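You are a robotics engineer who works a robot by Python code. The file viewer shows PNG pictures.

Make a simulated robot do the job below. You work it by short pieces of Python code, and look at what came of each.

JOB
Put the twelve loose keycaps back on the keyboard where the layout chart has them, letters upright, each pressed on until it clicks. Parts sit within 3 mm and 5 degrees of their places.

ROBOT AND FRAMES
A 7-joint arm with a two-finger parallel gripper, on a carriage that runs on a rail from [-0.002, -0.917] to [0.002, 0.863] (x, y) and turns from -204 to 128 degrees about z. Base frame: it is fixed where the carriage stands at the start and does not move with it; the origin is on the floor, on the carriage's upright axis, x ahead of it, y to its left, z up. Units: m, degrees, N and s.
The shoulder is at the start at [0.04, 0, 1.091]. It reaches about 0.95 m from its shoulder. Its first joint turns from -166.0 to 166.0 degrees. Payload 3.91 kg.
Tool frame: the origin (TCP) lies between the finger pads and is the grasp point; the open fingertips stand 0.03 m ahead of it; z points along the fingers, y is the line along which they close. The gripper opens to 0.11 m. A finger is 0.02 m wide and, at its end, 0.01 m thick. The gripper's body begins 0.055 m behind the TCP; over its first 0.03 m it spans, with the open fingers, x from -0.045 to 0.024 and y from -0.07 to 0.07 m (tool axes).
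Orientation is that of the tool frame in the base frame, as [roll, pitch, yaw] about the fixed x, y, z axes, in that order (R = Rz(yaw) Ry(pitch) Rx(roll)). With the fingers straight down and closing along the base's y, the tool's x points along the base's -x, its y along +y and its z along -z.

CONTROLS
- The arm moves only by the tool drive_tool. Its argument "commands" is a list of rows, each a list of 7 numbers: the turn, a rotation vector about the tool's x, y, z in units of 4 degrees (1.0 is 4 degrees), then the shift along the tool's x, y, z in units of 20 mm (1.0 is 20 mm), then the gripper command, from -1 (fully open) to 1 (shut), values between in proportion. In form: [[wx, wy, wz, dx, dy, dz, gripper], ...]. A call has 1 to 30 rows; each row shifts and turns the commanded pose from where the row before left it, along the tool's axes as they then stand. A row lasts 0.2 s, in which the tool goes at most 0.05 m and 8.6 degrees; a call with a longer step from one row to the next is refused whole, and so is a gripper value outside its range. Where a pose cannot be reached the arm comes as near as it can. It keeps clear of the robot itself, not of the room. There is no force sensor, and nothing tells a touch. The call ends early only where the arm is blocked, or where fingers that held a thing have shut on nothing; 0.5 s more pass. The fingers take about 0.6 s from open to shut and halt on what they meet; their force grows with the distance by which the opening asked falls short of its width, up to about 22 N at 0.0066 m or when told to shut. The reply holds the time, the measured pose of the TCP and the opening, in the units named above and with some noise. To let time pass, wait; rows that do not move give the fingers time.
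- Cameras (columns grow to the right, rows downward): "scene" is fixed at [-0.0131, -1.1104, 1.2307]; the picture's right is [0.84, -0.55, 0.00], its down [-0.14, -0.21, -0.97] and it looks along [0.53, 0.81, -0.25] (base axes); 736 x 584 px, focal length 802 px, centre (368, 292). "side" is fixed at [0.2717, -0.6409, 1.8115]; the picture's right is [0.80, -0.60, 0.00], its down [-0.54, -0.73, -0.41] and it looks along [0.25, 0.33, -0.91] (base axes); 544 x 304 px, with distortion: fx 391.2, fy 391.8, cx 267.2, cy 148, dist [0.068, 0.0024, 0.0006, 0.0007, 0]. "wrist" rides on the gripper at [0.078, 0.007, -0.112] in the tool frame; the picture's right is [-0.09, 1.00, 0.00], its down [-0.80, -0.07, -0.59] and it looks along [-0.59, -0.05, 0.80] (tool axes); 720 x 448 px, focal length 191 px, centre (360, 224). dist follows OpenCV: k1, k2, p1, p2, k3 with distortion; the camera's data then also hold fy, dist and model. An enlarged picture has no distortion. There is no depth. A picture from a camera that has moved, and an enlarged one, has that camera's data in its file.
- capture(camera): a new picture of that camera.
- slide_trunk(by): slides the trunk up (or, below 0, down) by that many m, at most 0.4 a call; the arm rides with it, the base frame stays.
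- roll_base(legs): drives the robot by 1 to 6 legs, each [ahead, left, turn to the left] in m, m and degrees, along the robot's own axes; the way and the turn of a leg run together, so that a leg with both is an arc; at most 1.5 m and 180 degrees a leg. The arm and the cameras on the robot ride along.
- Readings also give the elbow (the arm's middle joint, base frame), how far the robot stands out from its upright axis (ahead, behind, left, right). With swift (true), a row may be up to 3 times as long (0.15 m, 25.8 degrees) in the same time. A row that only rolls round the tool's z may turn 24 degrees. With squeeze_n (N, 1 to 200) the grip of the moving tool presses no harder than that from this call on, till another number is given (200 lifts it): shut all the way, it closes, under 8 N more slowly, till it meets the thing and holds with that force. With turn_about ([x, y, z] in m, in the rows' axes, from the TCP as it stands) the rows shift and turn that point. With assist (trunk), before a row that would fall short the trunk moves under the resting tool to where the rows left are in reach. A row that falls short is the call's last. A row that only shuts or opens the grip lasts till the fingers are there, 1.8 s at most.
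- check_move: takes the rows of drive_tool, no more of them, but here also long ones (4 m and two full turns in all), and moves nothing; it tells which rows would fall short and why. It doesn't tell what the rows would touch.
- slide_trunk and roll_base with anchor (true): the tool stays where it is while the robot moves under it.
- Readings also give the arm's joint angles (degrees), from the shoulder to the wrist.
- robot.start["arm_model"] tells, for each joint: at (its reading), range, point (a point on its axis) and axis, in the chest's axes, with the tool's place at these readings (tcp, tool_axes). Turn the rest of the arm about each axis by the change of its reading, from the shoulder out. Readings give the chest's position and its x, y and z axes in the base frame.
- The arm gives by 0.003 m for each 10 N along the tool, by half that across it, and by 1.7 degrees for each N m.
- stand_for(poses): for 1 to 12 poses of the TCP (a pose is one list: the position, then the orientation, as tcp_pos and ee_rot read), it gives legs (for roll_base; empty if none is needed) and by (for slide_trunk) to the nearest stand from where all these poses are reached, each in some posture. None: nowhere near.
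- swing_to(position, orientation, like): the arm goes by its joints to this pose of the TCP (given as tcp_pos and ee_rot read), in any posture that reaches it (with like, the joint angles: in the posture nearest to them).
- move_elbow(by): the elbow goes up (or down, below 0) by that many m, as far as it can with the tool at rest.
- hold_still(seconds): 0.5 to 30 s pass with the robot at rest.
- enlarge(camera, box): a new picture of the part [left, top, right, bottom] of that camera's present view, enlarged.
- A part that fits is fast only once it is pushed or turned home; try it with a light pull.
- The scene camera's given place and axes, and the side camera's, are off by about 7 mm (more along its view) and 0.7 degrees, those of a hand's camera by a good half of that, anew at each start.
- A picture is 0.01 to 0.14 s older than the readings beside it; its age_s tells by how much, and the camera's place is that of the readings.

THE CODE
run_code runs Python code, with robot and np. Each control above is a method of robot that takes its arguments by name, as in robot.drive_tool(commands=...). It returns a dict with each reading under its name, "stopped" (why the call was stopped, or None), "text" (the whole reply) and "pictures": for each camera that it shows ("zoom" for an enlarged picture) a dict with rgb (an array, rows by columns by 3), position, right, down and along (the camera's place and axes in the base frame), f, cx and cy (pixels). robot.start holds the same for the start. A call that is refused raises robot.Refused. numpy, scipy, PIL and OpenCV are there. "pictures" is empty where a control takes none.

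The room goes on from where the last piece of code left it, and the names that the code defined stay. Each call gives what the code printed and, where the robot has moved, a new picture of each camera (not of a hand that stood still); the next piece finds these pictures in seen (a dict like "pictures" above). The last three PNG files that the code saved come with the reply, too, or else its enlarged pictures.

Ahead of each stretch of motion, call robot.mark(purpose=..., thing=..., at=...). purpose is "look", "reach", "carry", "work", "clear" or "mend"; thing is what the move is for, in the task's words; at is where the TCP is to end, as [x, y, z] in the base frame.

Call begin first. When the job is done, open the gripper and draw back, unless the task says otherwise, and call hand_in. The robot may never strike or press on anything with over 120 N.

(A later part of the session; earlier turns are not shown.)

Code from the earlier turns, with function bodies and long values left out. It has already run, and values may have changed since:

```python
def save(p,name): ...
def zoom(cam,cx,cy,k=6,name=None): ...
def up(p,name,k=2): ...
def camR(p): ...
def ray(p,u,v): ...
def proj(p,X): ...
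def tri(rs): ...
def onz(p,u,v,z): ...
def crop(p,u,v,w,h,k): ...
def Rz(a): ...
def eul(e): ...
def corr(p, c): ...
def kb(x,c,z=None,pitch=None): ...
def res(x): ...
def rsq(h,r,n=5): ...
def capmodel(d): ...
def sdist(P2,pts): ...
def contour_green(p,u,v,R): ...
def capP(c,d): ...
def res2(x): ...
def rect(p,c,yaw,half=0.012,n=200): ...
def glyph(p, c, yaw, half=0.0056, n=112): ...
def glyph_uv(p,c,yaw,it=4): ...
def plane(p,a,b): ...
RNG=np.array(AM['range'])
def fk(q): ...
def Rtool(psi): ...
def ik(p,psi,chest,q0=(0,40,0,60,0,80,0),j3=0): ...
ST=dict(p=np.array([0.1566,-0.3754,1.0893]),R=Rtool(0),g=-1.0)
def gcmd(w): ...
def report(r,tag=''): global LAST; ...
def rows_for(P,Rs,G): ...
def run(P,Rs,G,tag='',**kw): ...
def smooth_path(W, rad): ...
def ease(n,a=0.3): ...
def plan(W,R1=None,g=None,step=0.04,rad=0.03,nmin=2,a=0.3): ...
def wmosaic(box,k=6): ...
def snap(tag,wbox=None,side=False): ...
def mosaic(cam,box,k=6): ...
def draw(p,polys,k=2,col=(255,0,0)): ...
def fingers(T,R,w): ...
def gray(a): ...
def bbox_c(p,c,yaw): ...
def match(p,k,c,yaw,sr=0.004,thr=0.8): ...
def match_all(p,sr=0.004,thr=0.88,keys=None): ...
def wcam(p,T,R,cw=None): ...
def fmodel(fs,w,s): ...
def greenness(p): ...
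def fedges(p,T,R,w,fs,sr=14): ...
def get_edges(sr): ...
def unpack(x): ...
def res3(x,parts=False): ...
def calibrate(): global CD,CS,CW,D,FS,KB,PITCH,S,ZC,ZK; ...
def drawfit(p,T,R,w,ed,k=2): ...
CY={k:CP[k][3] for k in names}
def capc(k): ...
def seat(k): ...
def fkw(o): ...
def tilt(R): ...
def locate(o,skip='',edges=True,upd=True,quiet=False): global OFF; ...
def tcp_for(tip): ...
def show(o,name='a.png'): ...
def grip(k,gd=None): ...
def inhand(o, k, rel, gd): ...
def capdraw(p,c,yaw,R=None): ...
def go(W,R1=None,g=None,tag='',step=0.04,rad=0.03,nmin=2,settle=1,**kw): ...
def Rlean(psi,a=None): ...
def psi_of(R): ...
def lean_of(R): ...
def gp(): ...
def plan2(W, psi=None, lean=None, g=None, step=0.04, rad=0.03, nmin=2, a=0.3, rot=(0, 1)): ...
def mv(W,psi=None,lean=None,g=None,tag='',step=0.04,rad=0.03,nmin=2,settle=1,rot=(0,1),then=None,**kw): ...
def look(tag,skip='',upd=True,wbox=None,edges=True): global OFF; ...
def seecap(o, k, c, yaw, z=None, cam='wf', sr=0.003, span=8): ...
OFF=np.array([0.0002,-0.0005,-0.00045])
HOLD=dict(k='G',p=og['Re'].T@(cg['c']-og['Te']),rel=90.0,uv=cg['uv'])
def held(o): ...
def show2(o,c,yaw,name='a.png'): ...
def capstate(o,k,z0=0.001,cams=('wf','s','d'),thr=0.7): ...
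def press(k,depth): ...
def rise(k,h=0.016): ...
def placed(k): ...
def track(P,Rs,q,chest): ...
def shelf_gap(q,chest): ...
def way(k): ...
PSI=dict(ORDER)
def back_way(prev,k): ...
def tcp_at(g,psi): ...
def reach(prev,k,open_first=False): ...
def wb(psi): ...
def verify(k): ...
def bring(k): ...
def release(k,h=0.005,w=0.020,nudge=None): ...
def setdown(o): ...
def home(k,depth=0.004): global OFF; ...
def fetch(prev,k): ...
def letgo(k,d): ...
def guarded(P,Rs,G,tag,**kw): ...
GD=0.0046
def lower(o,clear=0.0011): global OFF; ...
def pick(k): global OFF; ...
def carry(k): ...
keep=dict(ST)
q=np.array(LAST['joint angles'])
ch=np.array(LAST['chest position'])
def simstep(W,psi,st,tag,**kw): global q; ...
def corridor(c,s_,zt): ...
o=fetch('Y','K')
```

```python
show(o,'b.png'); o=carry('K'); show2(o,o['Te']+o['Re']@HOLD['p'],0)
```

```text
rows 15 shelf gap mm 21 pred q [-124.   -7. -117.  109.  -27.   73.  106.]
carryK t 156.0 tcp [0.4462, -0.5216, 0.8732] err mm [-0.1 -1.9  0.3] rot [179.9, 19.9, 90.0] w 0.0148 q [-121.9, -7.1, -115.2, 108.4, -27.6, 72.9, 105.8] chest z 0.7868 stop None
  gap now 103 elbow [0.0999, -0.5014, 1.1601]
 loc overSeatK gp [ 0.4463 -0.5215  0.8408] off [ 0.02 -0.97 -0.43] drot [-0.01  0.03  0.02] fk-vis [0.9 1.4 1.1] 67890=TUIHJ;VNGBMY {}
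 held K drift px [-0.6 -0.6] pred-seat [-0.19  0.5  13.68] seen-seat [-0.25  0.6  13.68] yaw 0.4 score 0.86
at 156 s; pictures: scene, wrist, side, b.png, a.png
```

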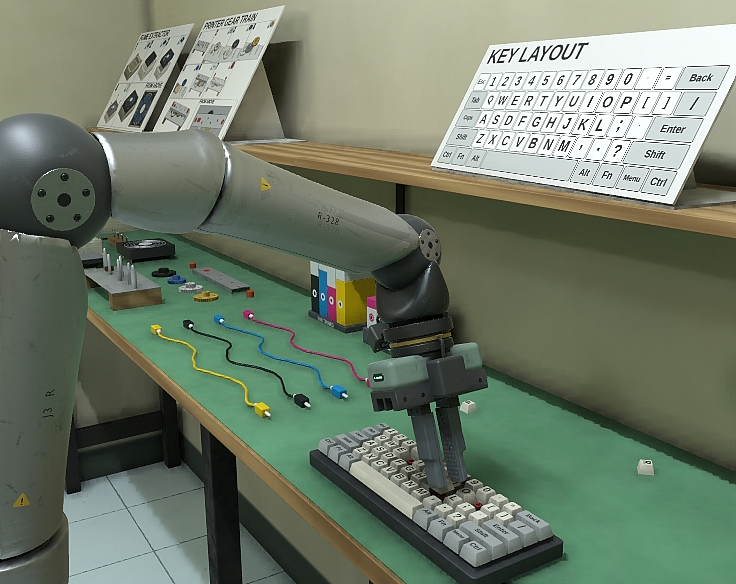

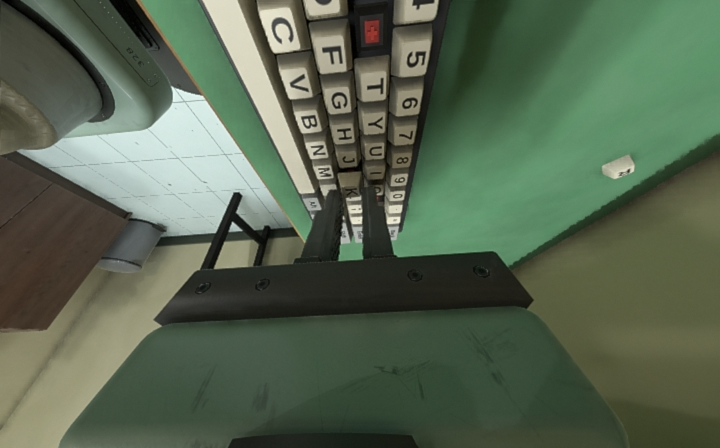

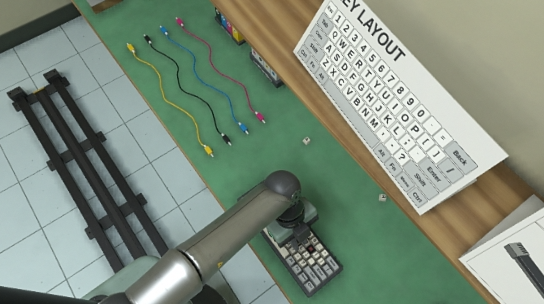

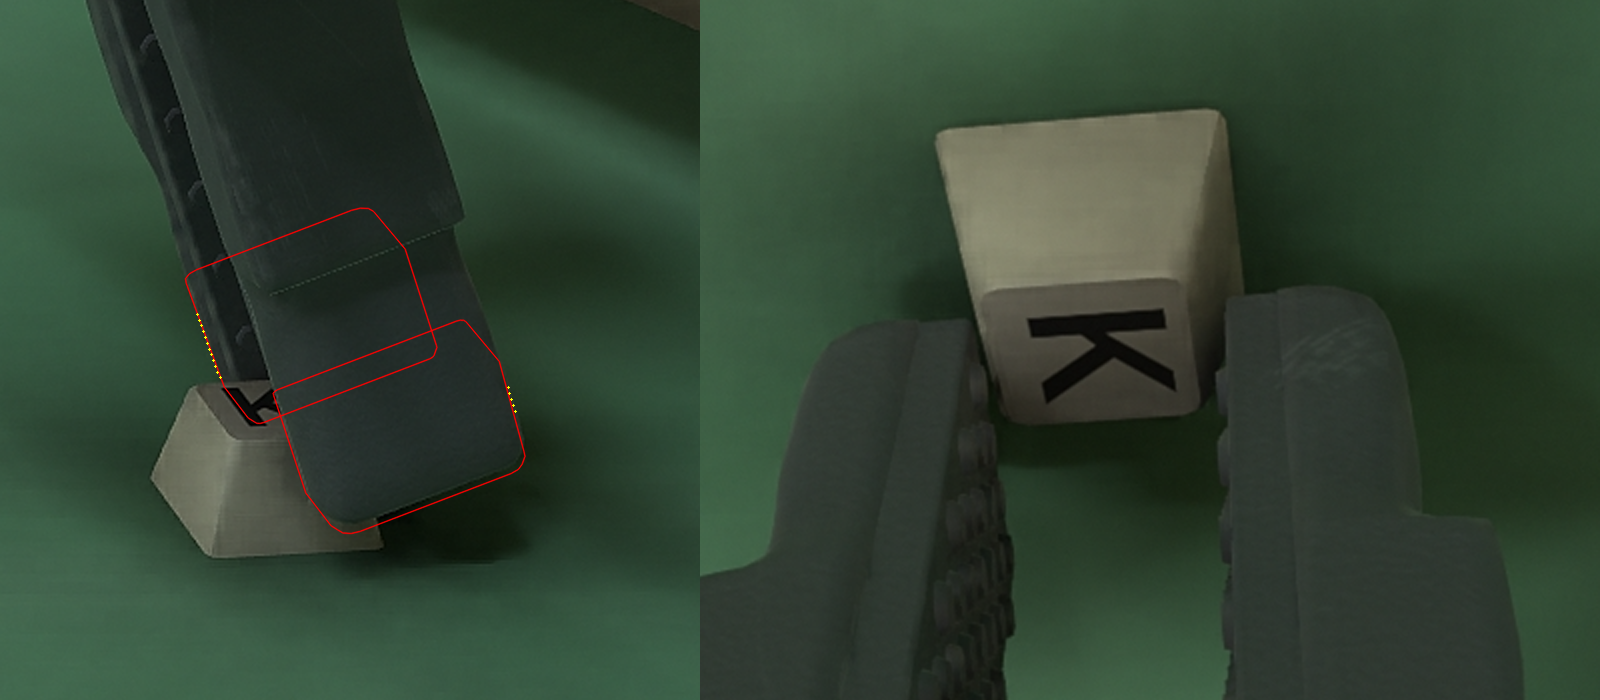

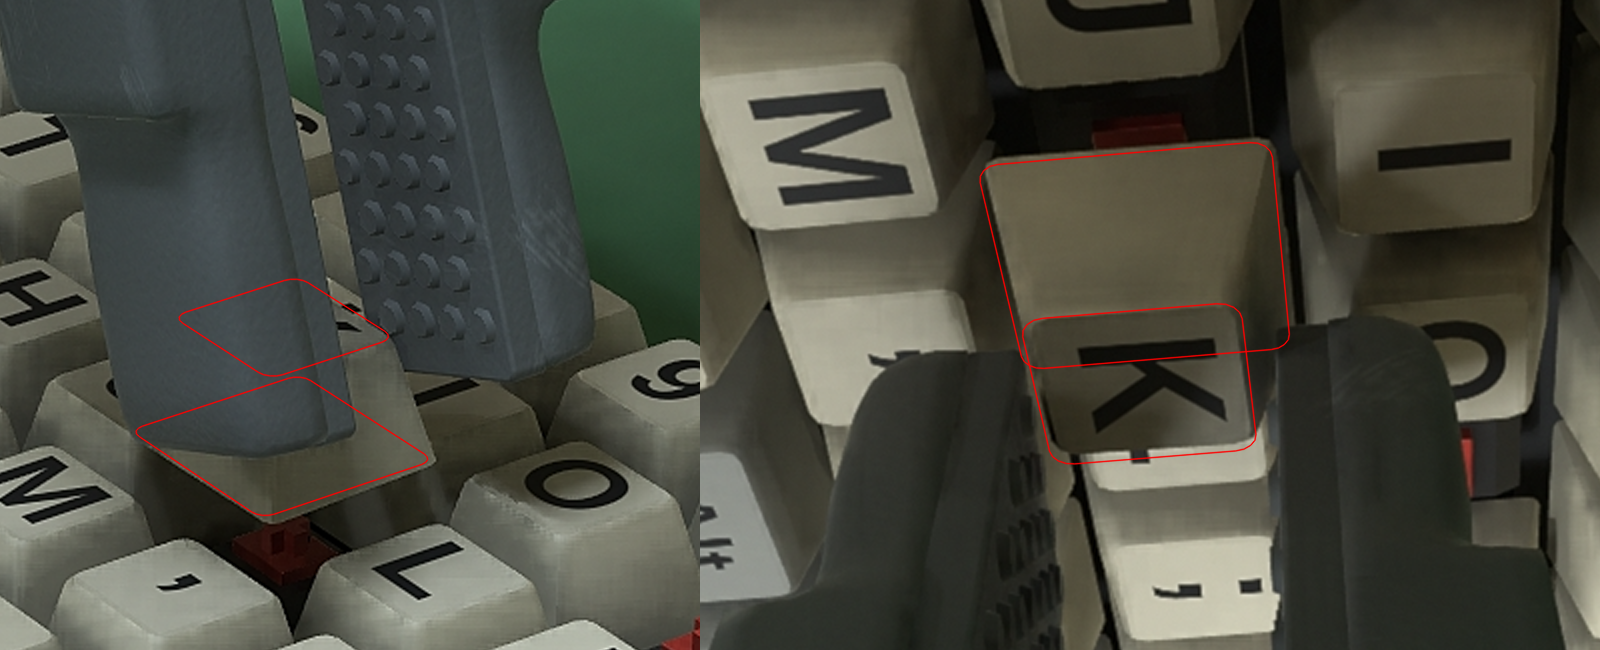

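```python
HOLD['p']=HOLD['p']+o['Re'].T@np.array([0.00015,-0.0005,-0.0005])
o=setdown(o)
```

```text
lowerK t 157.0 tcp [0.4461, -0.5202, 0.8664] err mm [-0.2 -0.4  0.2] rot [179.9, 19.9, 90.1] w 0.0148 q [-122.1, -7.6, -115.1, 109.2, -28.2, 72.1, 106.6] chest z 0.7868 stop None
 loc lowK gp [ 0.4462 -0.5219  0.8339] off [-0.11 -1.25 -0.63] drot [-0.01  0.04  0.07] fk-vis [1.1 2.2 1.4] 67890=TUIHJ;VNGBMY {}
 held K drift px [-0.6 -0.6] pred-seat [-0.12 -0.42  6.31] seen-seat [-0.39 -0.34  6.31] yaw 0.4 score 0.86
releaseK t 158.0 tcp [0.4475, -0.521, 0.869] err mm [ 1.1 -2.2 -0.9] rot [179.9, 19.9, 90.1] w 0.0198 q [-122.0, -7.5, -115.0, 108.7, -28.0, 72.7, 106.3] chest z 0.7868 stop None
 loc relK gp [ 0.4467 -0.5211  0.8377] off [ 0.31 -1.4  -0.63] drot [0.   0.03 0.07] fk-vis [0.7 1.5 1.1] 67890TUHJL;VNGBMY {}
 cap K not matched
 cap K from seat mm [-0.06 -0.35  1.19] miss [0.02 0.02] {'wf': (1.6, 0.89), 'd': (2.4, 0.77)}
at 158 s; pictures: scene, wrist, side, a.png
```

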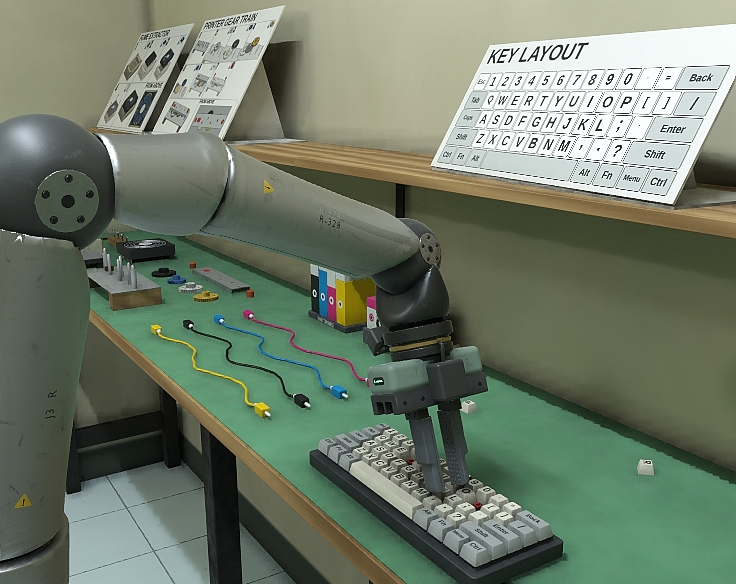

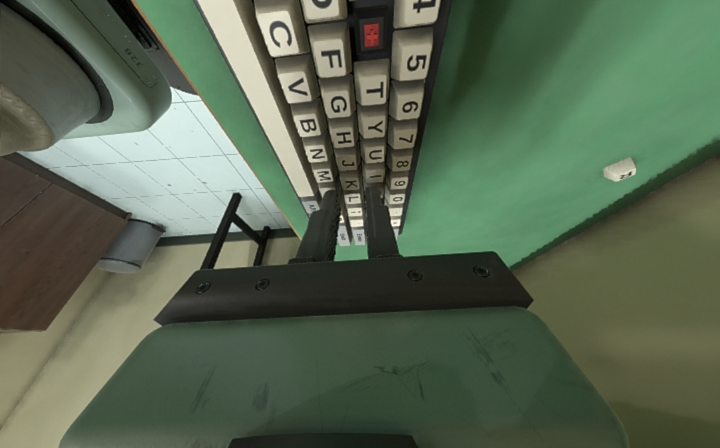

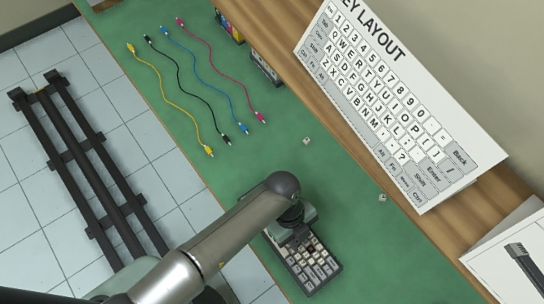

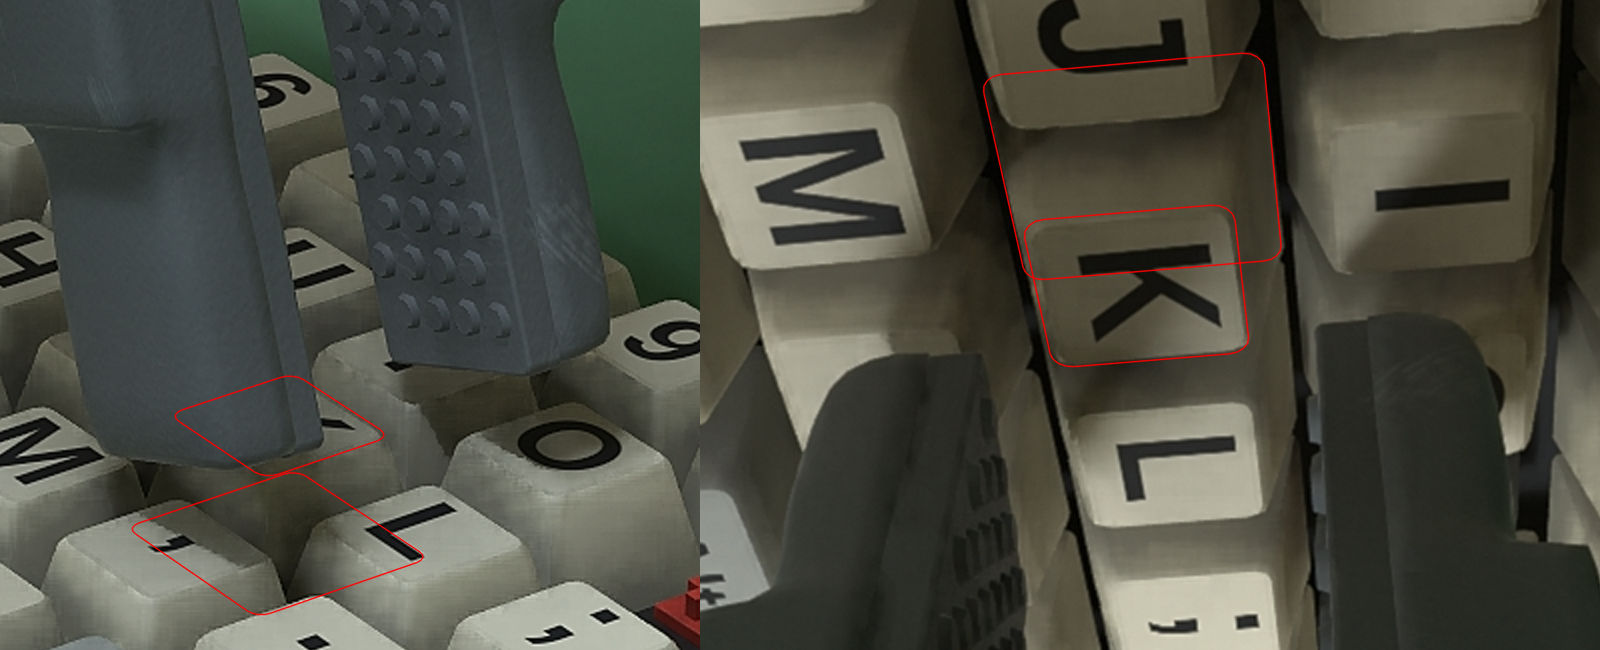

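```python
home('K'); OFF[2]=-0.001; GD=0.0042; o=fetch('K','R'); show(o,'b.png')
```

```text
pressK t 160.4 tcp [0.4474, -0.5212, 0.8649] err mm [ 1.2 -2.2  4.6] rot [179.9, 20.3, 90.0] w 0.0 q [-124.0, -7.6, -117.0, 109.3, -28.3, 71.9, 106.8] chest z 0.7869 stop None
 loc pressK gp [ 0.4467 -0.5212  0.8327] off [ 0.56 -1.28  4.03] drot [-0.21 -0.05  0.07] fk-vis [0.8 1.6 0.8] 67890=TUIHVNGBMY {}
 pressed: gp-seat [ 0.41 -0.23  0.03]
  rows 14 shelf gap mm 16 pred q [-148.  -48. -122.   63.  -57.   78.   65.]
reachR t 163.5 tcp [0.708, -0.5629, 0.8466] err mm [ 0.9 -0.9 -0.2] rot [179.9, 20.1, 134.4] w 0.025 q [-147.1, -49.2, -119.0, 62.8, -59.6, 79.7, 65.6] chest z 0.7843 stop None
  gap now 25 elbow [0.3088, -0.6018, 1.0186]
 loc hoverR gp [ 0.7089 -0.5643  0.8129] off [ 1.17 -1.76 -2.32] drot [-0.01  0.    0.01] fk-vis [-1.   4.  -0.1] R {-1: 15}
 gp-cap [ 0.97 -1.26  2.68]
 verify K height mm -0.11 in plane [-0.07 -0.2 ] yaw 0.9 score 0.98
pickR t 165.8 tcp [0.7067, -0.5631, 0.838] err mm [-0.2 -1.5 -0.6] rot [179.8, 20.1, 134.2] w 0.0144 q [-146.8, -49.4, -119.1, 64.0, -59.8, 78.7, 66.3] chest z 0.7843 stop None
 loc gripR gp [ 0.7085 -0.5636  0.8047] off [ 0.93 -1.44 -2.27] drot [-0.01  0.01  0.02] fk-vis [-0.6  4.4  0.2] R {-1: 11, 1: 6}
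 gp-cap [ 0.51 -0.55 -5.5 ] yaw 0.3 w 0.0144
at 166 s; pictures: scene, wrist, side, a.png, b.png
```

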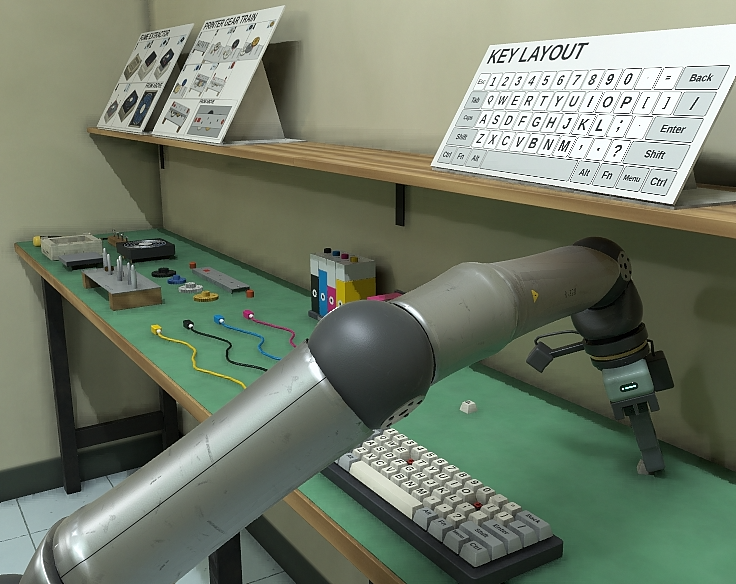

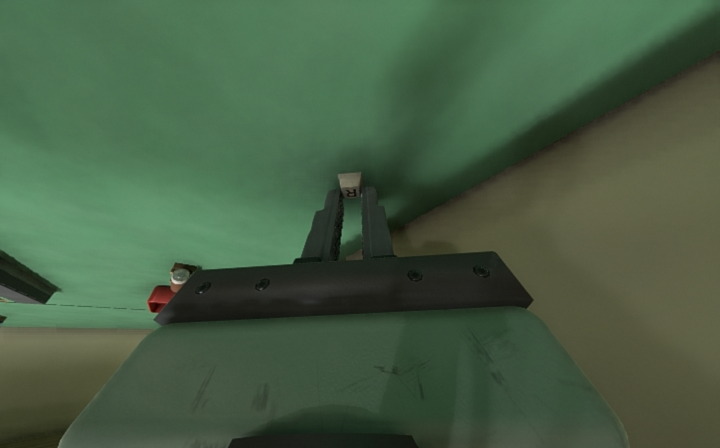

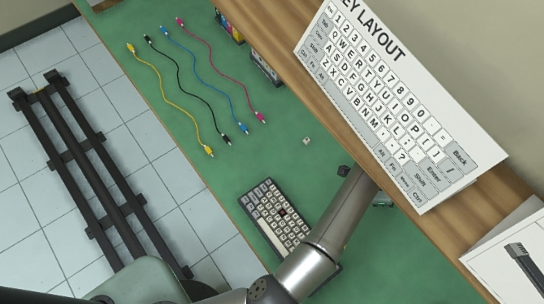

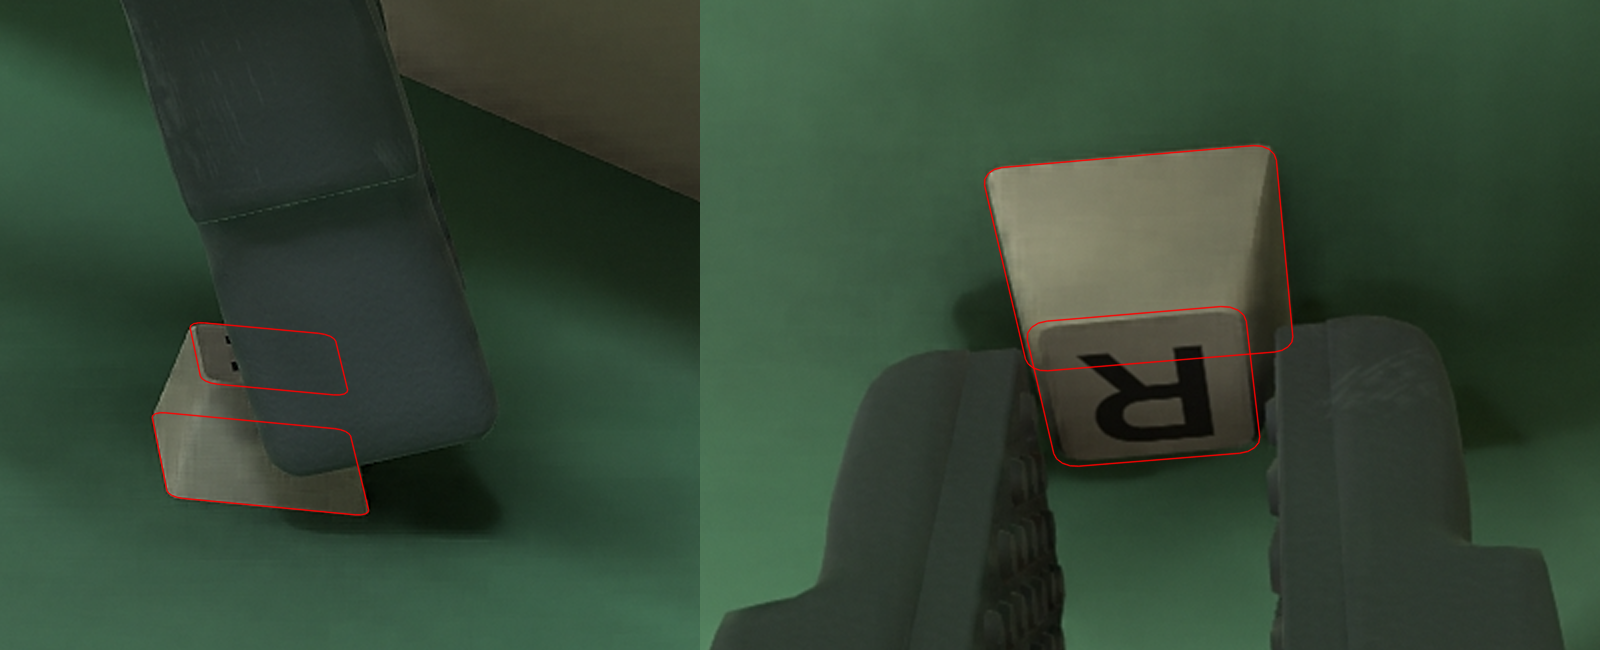

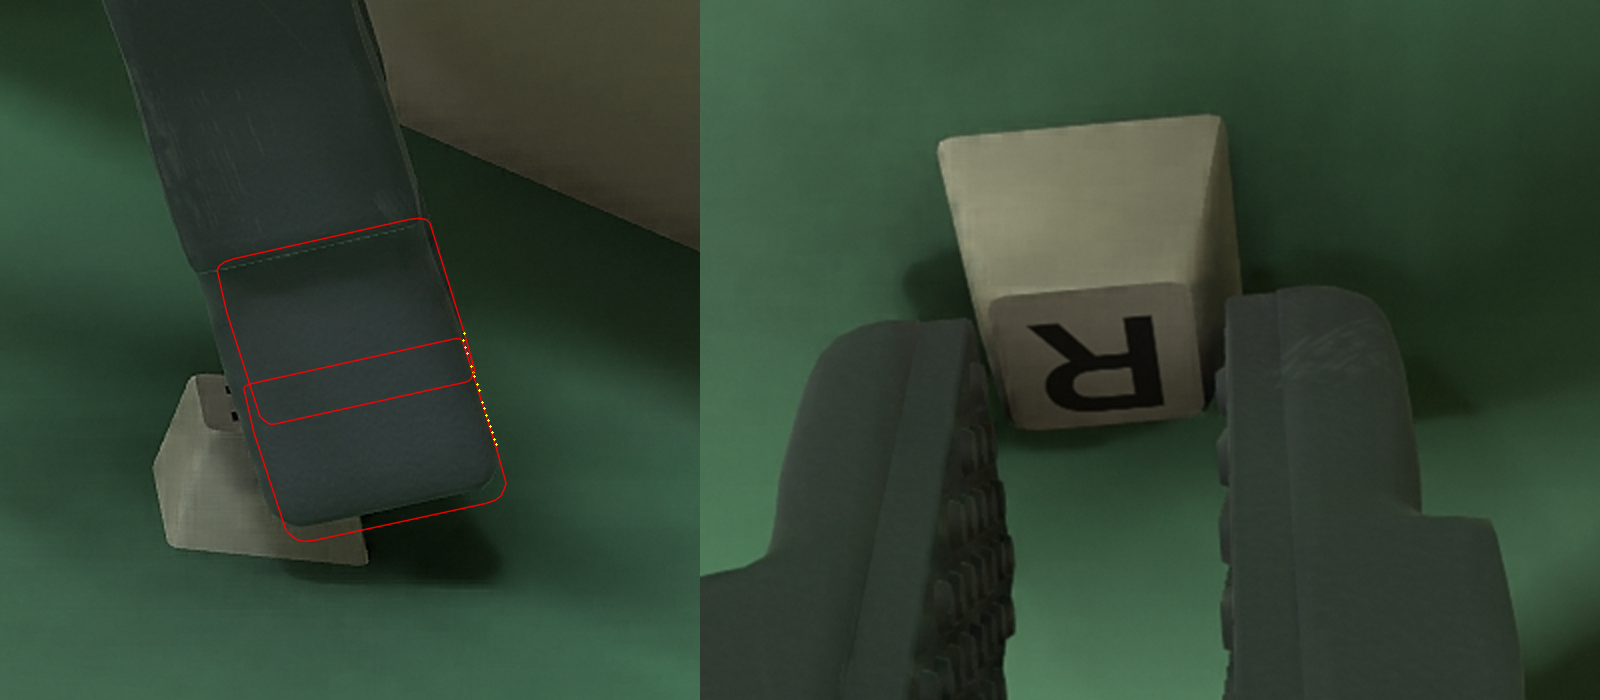

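```python
pw=wcam(o['wf'],o['Te'],o['Re']); dr=ray(pw,*HOLD['uv'])[1]
HOLD['p']=HOLD['p']+o['Re'].T@dr*0.0016
OFF=np.array([0.0001,-0.0009,-0.0008])
o=carry('R'); show2(o,o['Te']+o['Re']@HOLD['p'],0)
```

```text
rows 18 shelf gap mm 18 pred q [-100.  -33.  -71.  116.  -46.   63.   44.]
carryR t 169.5 tcp [0.4649, -0.4394, 0.8727] err mm [ 0.3 -0.2 -0.4] rot [179.8, 19.9, -179.8] w 0.0144 q [-99.5, -33.2, -70.7, 116.5, -45.9, 62.8, 44.2] chest z 0.7846 stop None
  gap now 154 elbow [0.1028, -0.6539, 1.1092]
 loc overSeatR gp [ 0.4651 -0.4401  0.8408] off [-0.29 -0.89 -0.7 ] drot [ 0.02 -0.    0.26] fk-vis [-0.2  1.3 -0.5] 1237890=WTUIO[]SDHJL;ZXVN?PGQBEMACFYK {}
 held R drift px [ 0.1 -0.2] pred-seat [ 0.03 -0.1  12.52] seen-seat [ 0.   -0.08 12.52] yaw 0.4 score 0.97
at 170 s; pictures: scene, wrist, side, a.png
```

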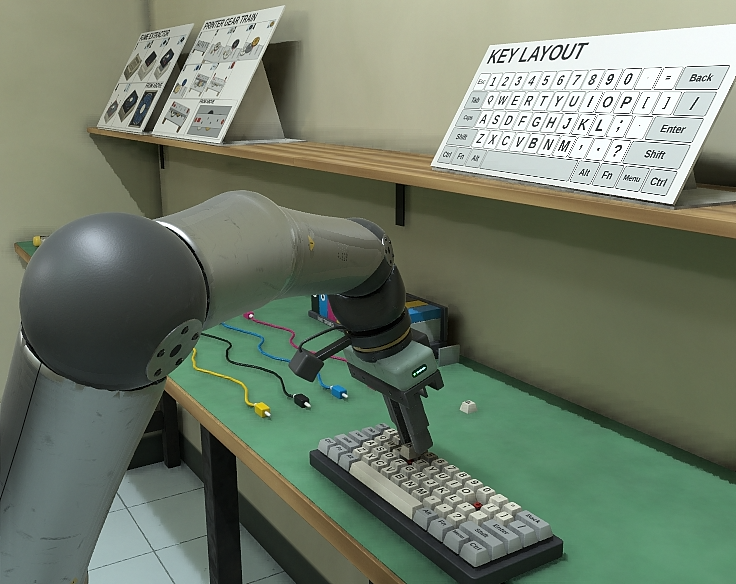

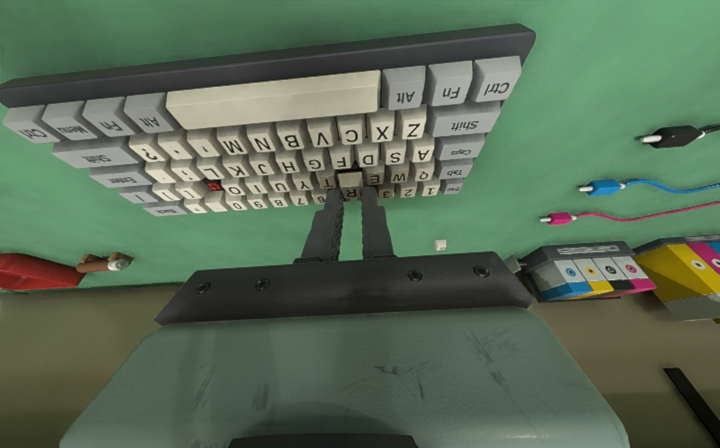

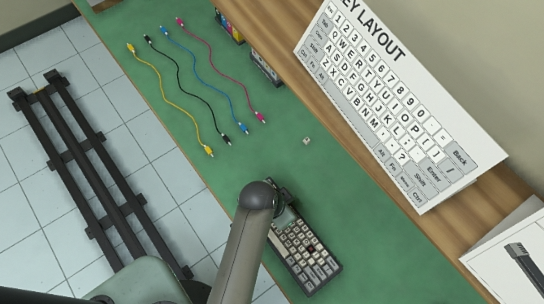

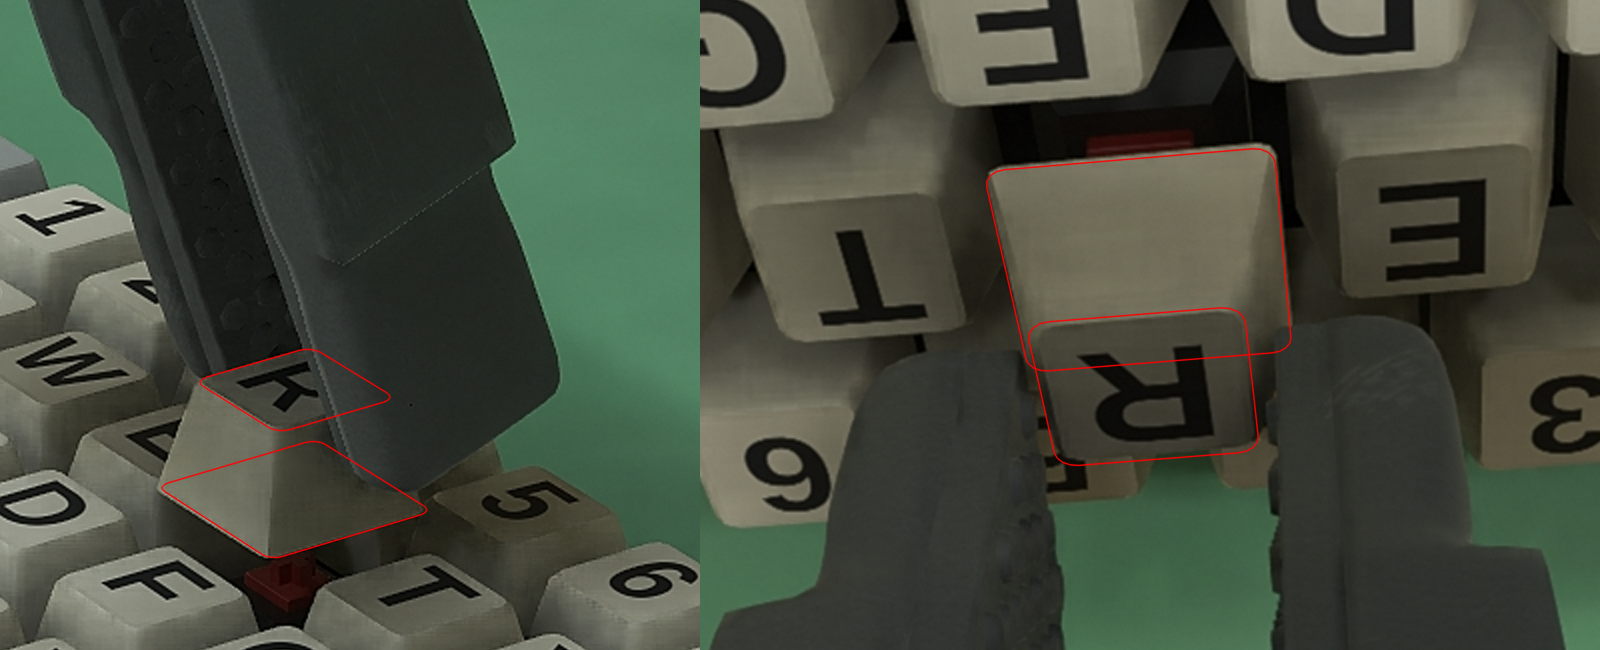

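```python
o=setdown(o)
assert o['cap'] is not None and np.abs(o['cap'][:2]).max()<0.0007 and abs(o['cap'][2]-0.0012)<0.0003
home('R')
keep=dict(ST); ch=np.array(LAST['chest position'])
for ps in(-90,0):
    q=np.array(LAST['joint angles']); k='P'
    simstep(corridor(capc(k),gp(),0.848)[::-1]+[capc(k)-[0,0,GD]],CY[k]+ps,0.034,'reach'+k)
    simstep(corridor(gp(),seat(k),0.853)+[seat(k)],ps,0.026,'carry'+k); ST.update(keep)
```

```text
lowerR t 170.4 tcp [0.4655, -0.4408, 0.8656] err mm [ 1.1 -1.6 -0.6] rot [179.9, 19.9, -179.8] w 0.0144 q [-99.7, -33.1, -71.5, 117.3, -46.2, 61.7, 44.5] chest z 0.7846 stop None
 loc lowR gp [ 0.4653 -0.4405  0.8341] off [ 0.04 -1.31 -0.47] drot [-0.02 -0.    0.21] fk-vis [-0.3  1.6 -0.7] 1237890=WUIO[]SDHJL;ZXVN?PGQBEMACFYK {}
 held R drift px [ 0.1 -0.2] pred-seat [ 0.19 -0.51  5.85] seen-seat [ 0.16 -0.49  5.85] yaw 0.4 score 0.97
releaseR t 171.8 tcp [0.4659, -0.4391, 0.869] err mm [ 1.3 -0.3 -0.8] rot [179.9, 19.9, -179.8] w 0.019 q [-99.8, -32.9, -71.2, 116.8, -45.9, 62.1, 44.3] chest z 0.7846 stop None
 loc relR gp [ 0.4657 -0.4396  0.8376] off [ 0.23 -0.81 -0.57] drot [-0.02  0.    0.22] fk-vis [-0.2  2.6 -0.3] 1237890=WTUIO[]SDHJL;ZXVN?PGQBEMACFYK {}
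 cap R not matched
 cap R from seat mm [-0.03 -0.43  1.19] miss [0.01 0.01] {'wf': (0.3, 0.98), 's': (0.3, 0.98)}
pressR t 174.2 tcp [0.4651, -0.4408, 0.8644] err mm [ 0.5 -1.4  4.1] rot [179.8, 20.1, -179.8] w 0.0 q [-100.0, -33.4, -71.6, 117.6, -46.9, 61.5, 45.0] chest z 0.7848 stop None
 loc pressR gp [ 0.4656 -0.4401  0.8326] off [ 0.14 -0.76  3.97] drot [-0.01 -0.23  0.21] fk-vis [-0.3  1.8 -0.9] 12367890=WTUIO[]SDHJL;ZXVNPGQBEMACFYK {}
 pressed: gp-seat [ 0.02 -0.   -0.03]
reachP 11 gap 24 margin 8 dq 10 [-156.  -45. -110.   79.  -57.   69.   47.] [ 0.31 -0.55  1.04]
carryP 19 gap 23 margin 7 dq 6 [-123.  -12. -118.  106.  -32.   73.  106.] [ 0.12 -0.53  1.15]
reachP 16 gap 20 margin 10 dq 9 [-154.  -66.  -87.   63.  -54.   90.  -49.] [ 0.37 -0.58  0.94]
carryP 19 gap 20 margin 10 dq 7 [-88. -40. -72. 116. -49.  64.  31.] [ 0.07 -0.7   1.08]
at 174 s; pictures: scene, wrist, side, a.png
```

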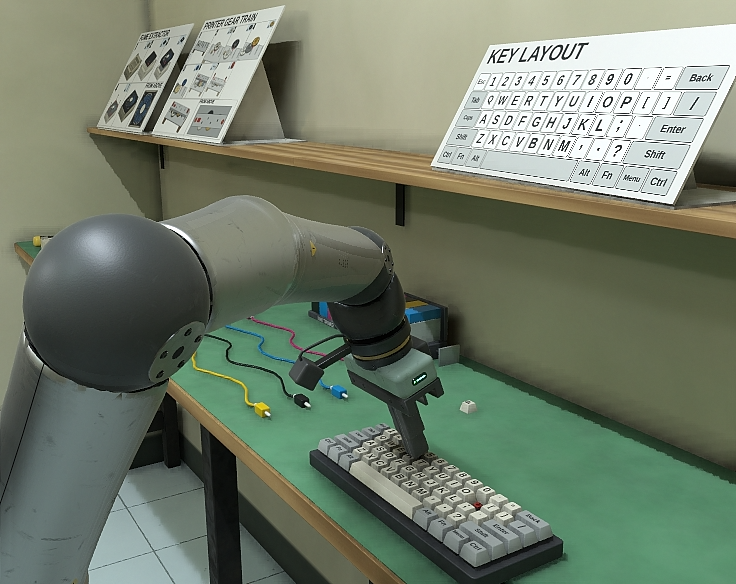

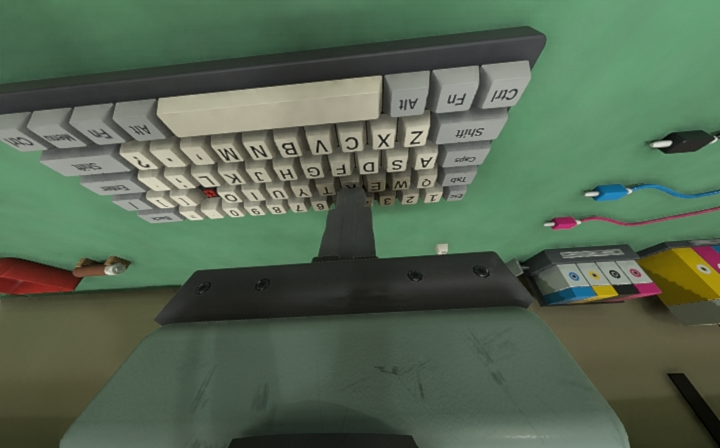

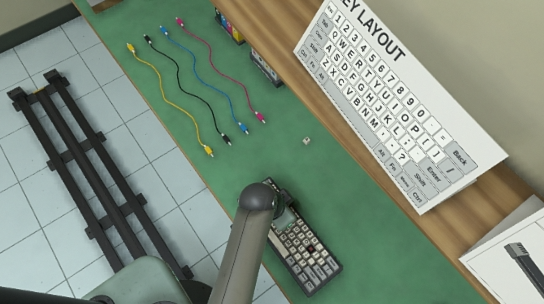

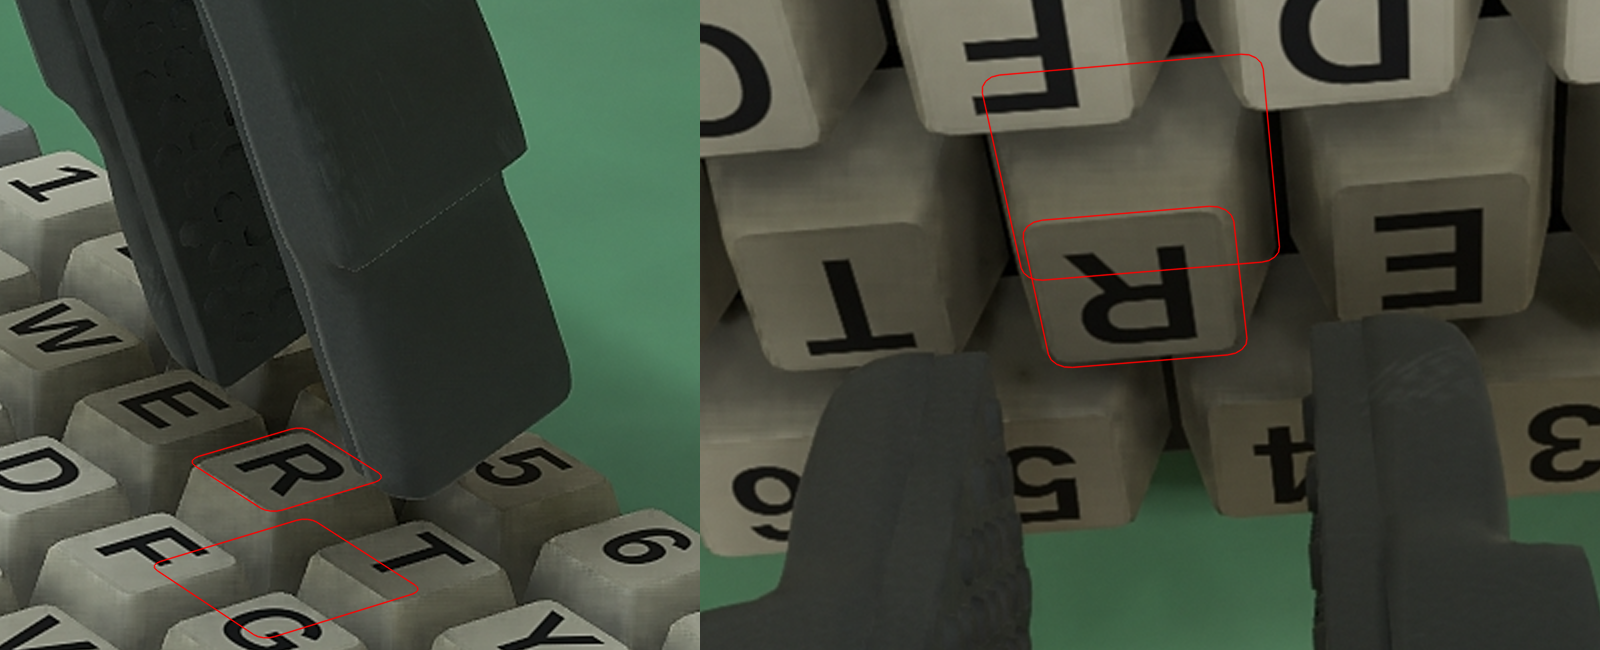

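```python
OFF=np.array([0.0002,-0.0007,-0.0009]); GD=0.0043
o=reach('R','P'); verify('R'); show(o,'b.png')
```

```text
rows 12 shelf gap mm 23 pred q [-156.  -45. -110.   78.  -56.   70.   46.]
reachP t 176.8 tcp [0.6528, -0.3128, 0.8475] err mm [-0.6 -1.5  0.8] rot [-180.0, 19.9, -179.3] w 0.0248 q [-156.1, -45.0, -109.6, 78.7, -56.3, 70.4, 46.4] chest z 0.7848 stop None
  gap now 25 elbow [0.3084, -0.5455, 1.042]
 loc hoverP gp [ 0.6543 -0.3123  0.8143] off [ 0.05 -1.03 -0.81] drot [-0.  0.  0.] fk-vis [-0.5  3.2 -0. ] P {1: 22}
 gp-cap [-0.15 -0.33  4.09]
 verify R height mm -0.08 in plane [-0.03 -0.18] yaw 0.3 score 0.98
at 177 s; pictures: scene, wrist, side, b.png
```

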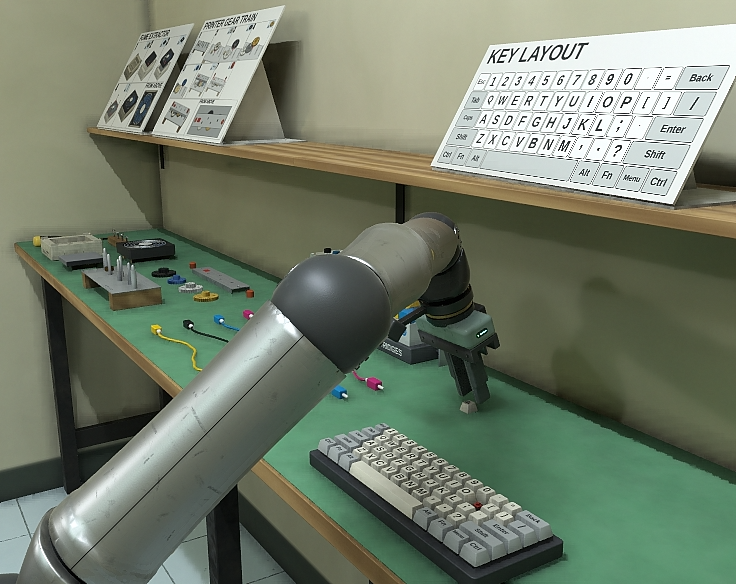

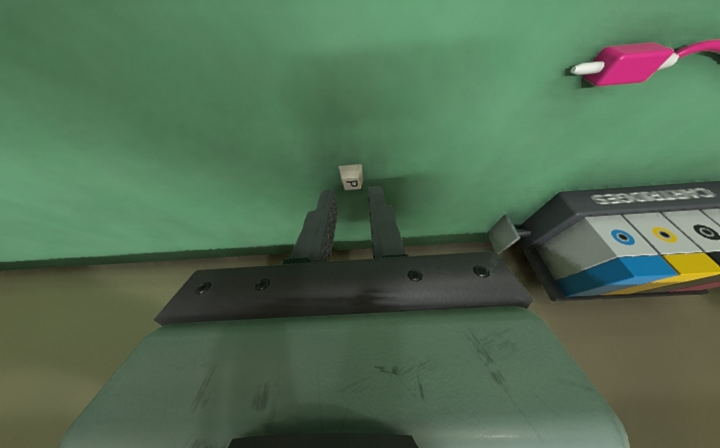

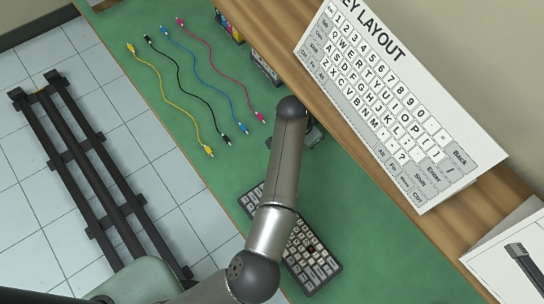

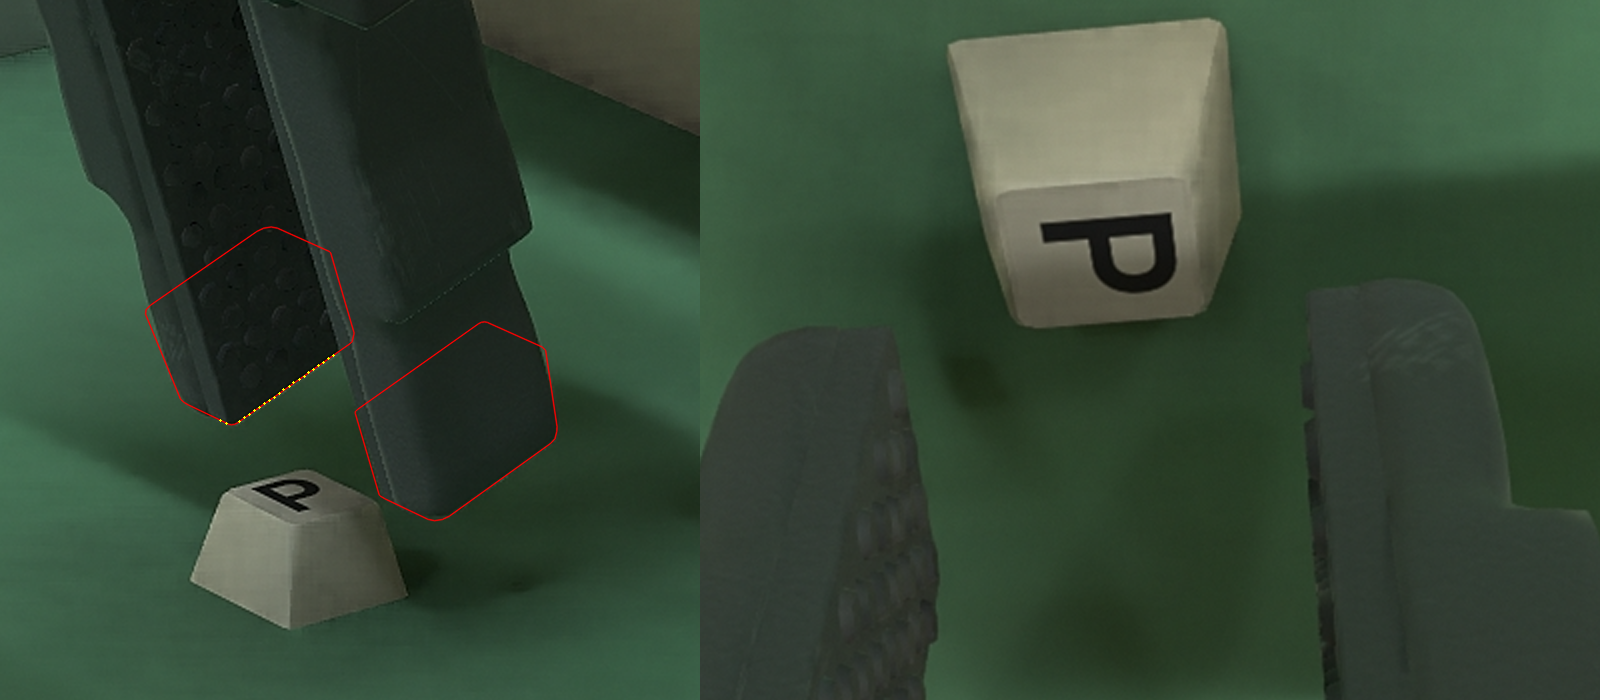

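```python
o=pick('P'); show2(o,capc('P'),CY['P'],'b.png')
assert 0.0139<LAST['gripper_width']<0.0154
o=carry('P'); show2(o,o['Te']+o['Re']@HOLD['p'],0)
```

```text
pickP t 178.4 tcp [0.654, -0.3126, 0.8376] err mm [ 0.5 -1.3 -0.4] rot [179.9, 20.0, -179.3] w 0.0147 q [-156.0, -45.4, -110.0, 79.6, -56.8, 69.5, 47.1] chest z 0.7848 stop None
 loc gripP gp [ 0.6542 -0.3117  0.8056] off [-0.19 -0.37 -0.85] drot [0. 0. 0.] fk-vis [ 0.   1.9 -0.4] P {}
 gp-cap [-0.27  0.29 -4.63] yaw -1.0 w 0.0147
  rows 20 shelf gap mm 23 pred q [-123.  -11. -118.  105.  -31.   74.  105.]
carryP t 182.5 tcp [0.4667, -0.5541, 0.8724] err mm [ 1.5 -1.3 -0.4] rot [179.9, 20.1, 90.1] w 0.0147 q [-121.8, -12.1, -116.4, 105.2, -32.3, 73.9, 105.2] chest z 0.7852 stop None
  gap now 86 elbow [0.1172, -0.5294, 1.1516]
 loc overSeatP gp [ 0.4658 -0.5551  0.84  ] off [ 0.66 -1.5  -1.21] drot [-0.17  0.02  0.12] fk-vis [ 0.6  2.3 -0.7] 890UIO]JLN?MK {}
 held P drift px [-0.1 -0.8] pred-seat [ 0.28 -1.09 11.94] seen-seat [ 0.29 -0.95 11.94] yaw -1.0 score 0.87
at 183 s; pictures: scene, wrist, side, b.png, a.png
```

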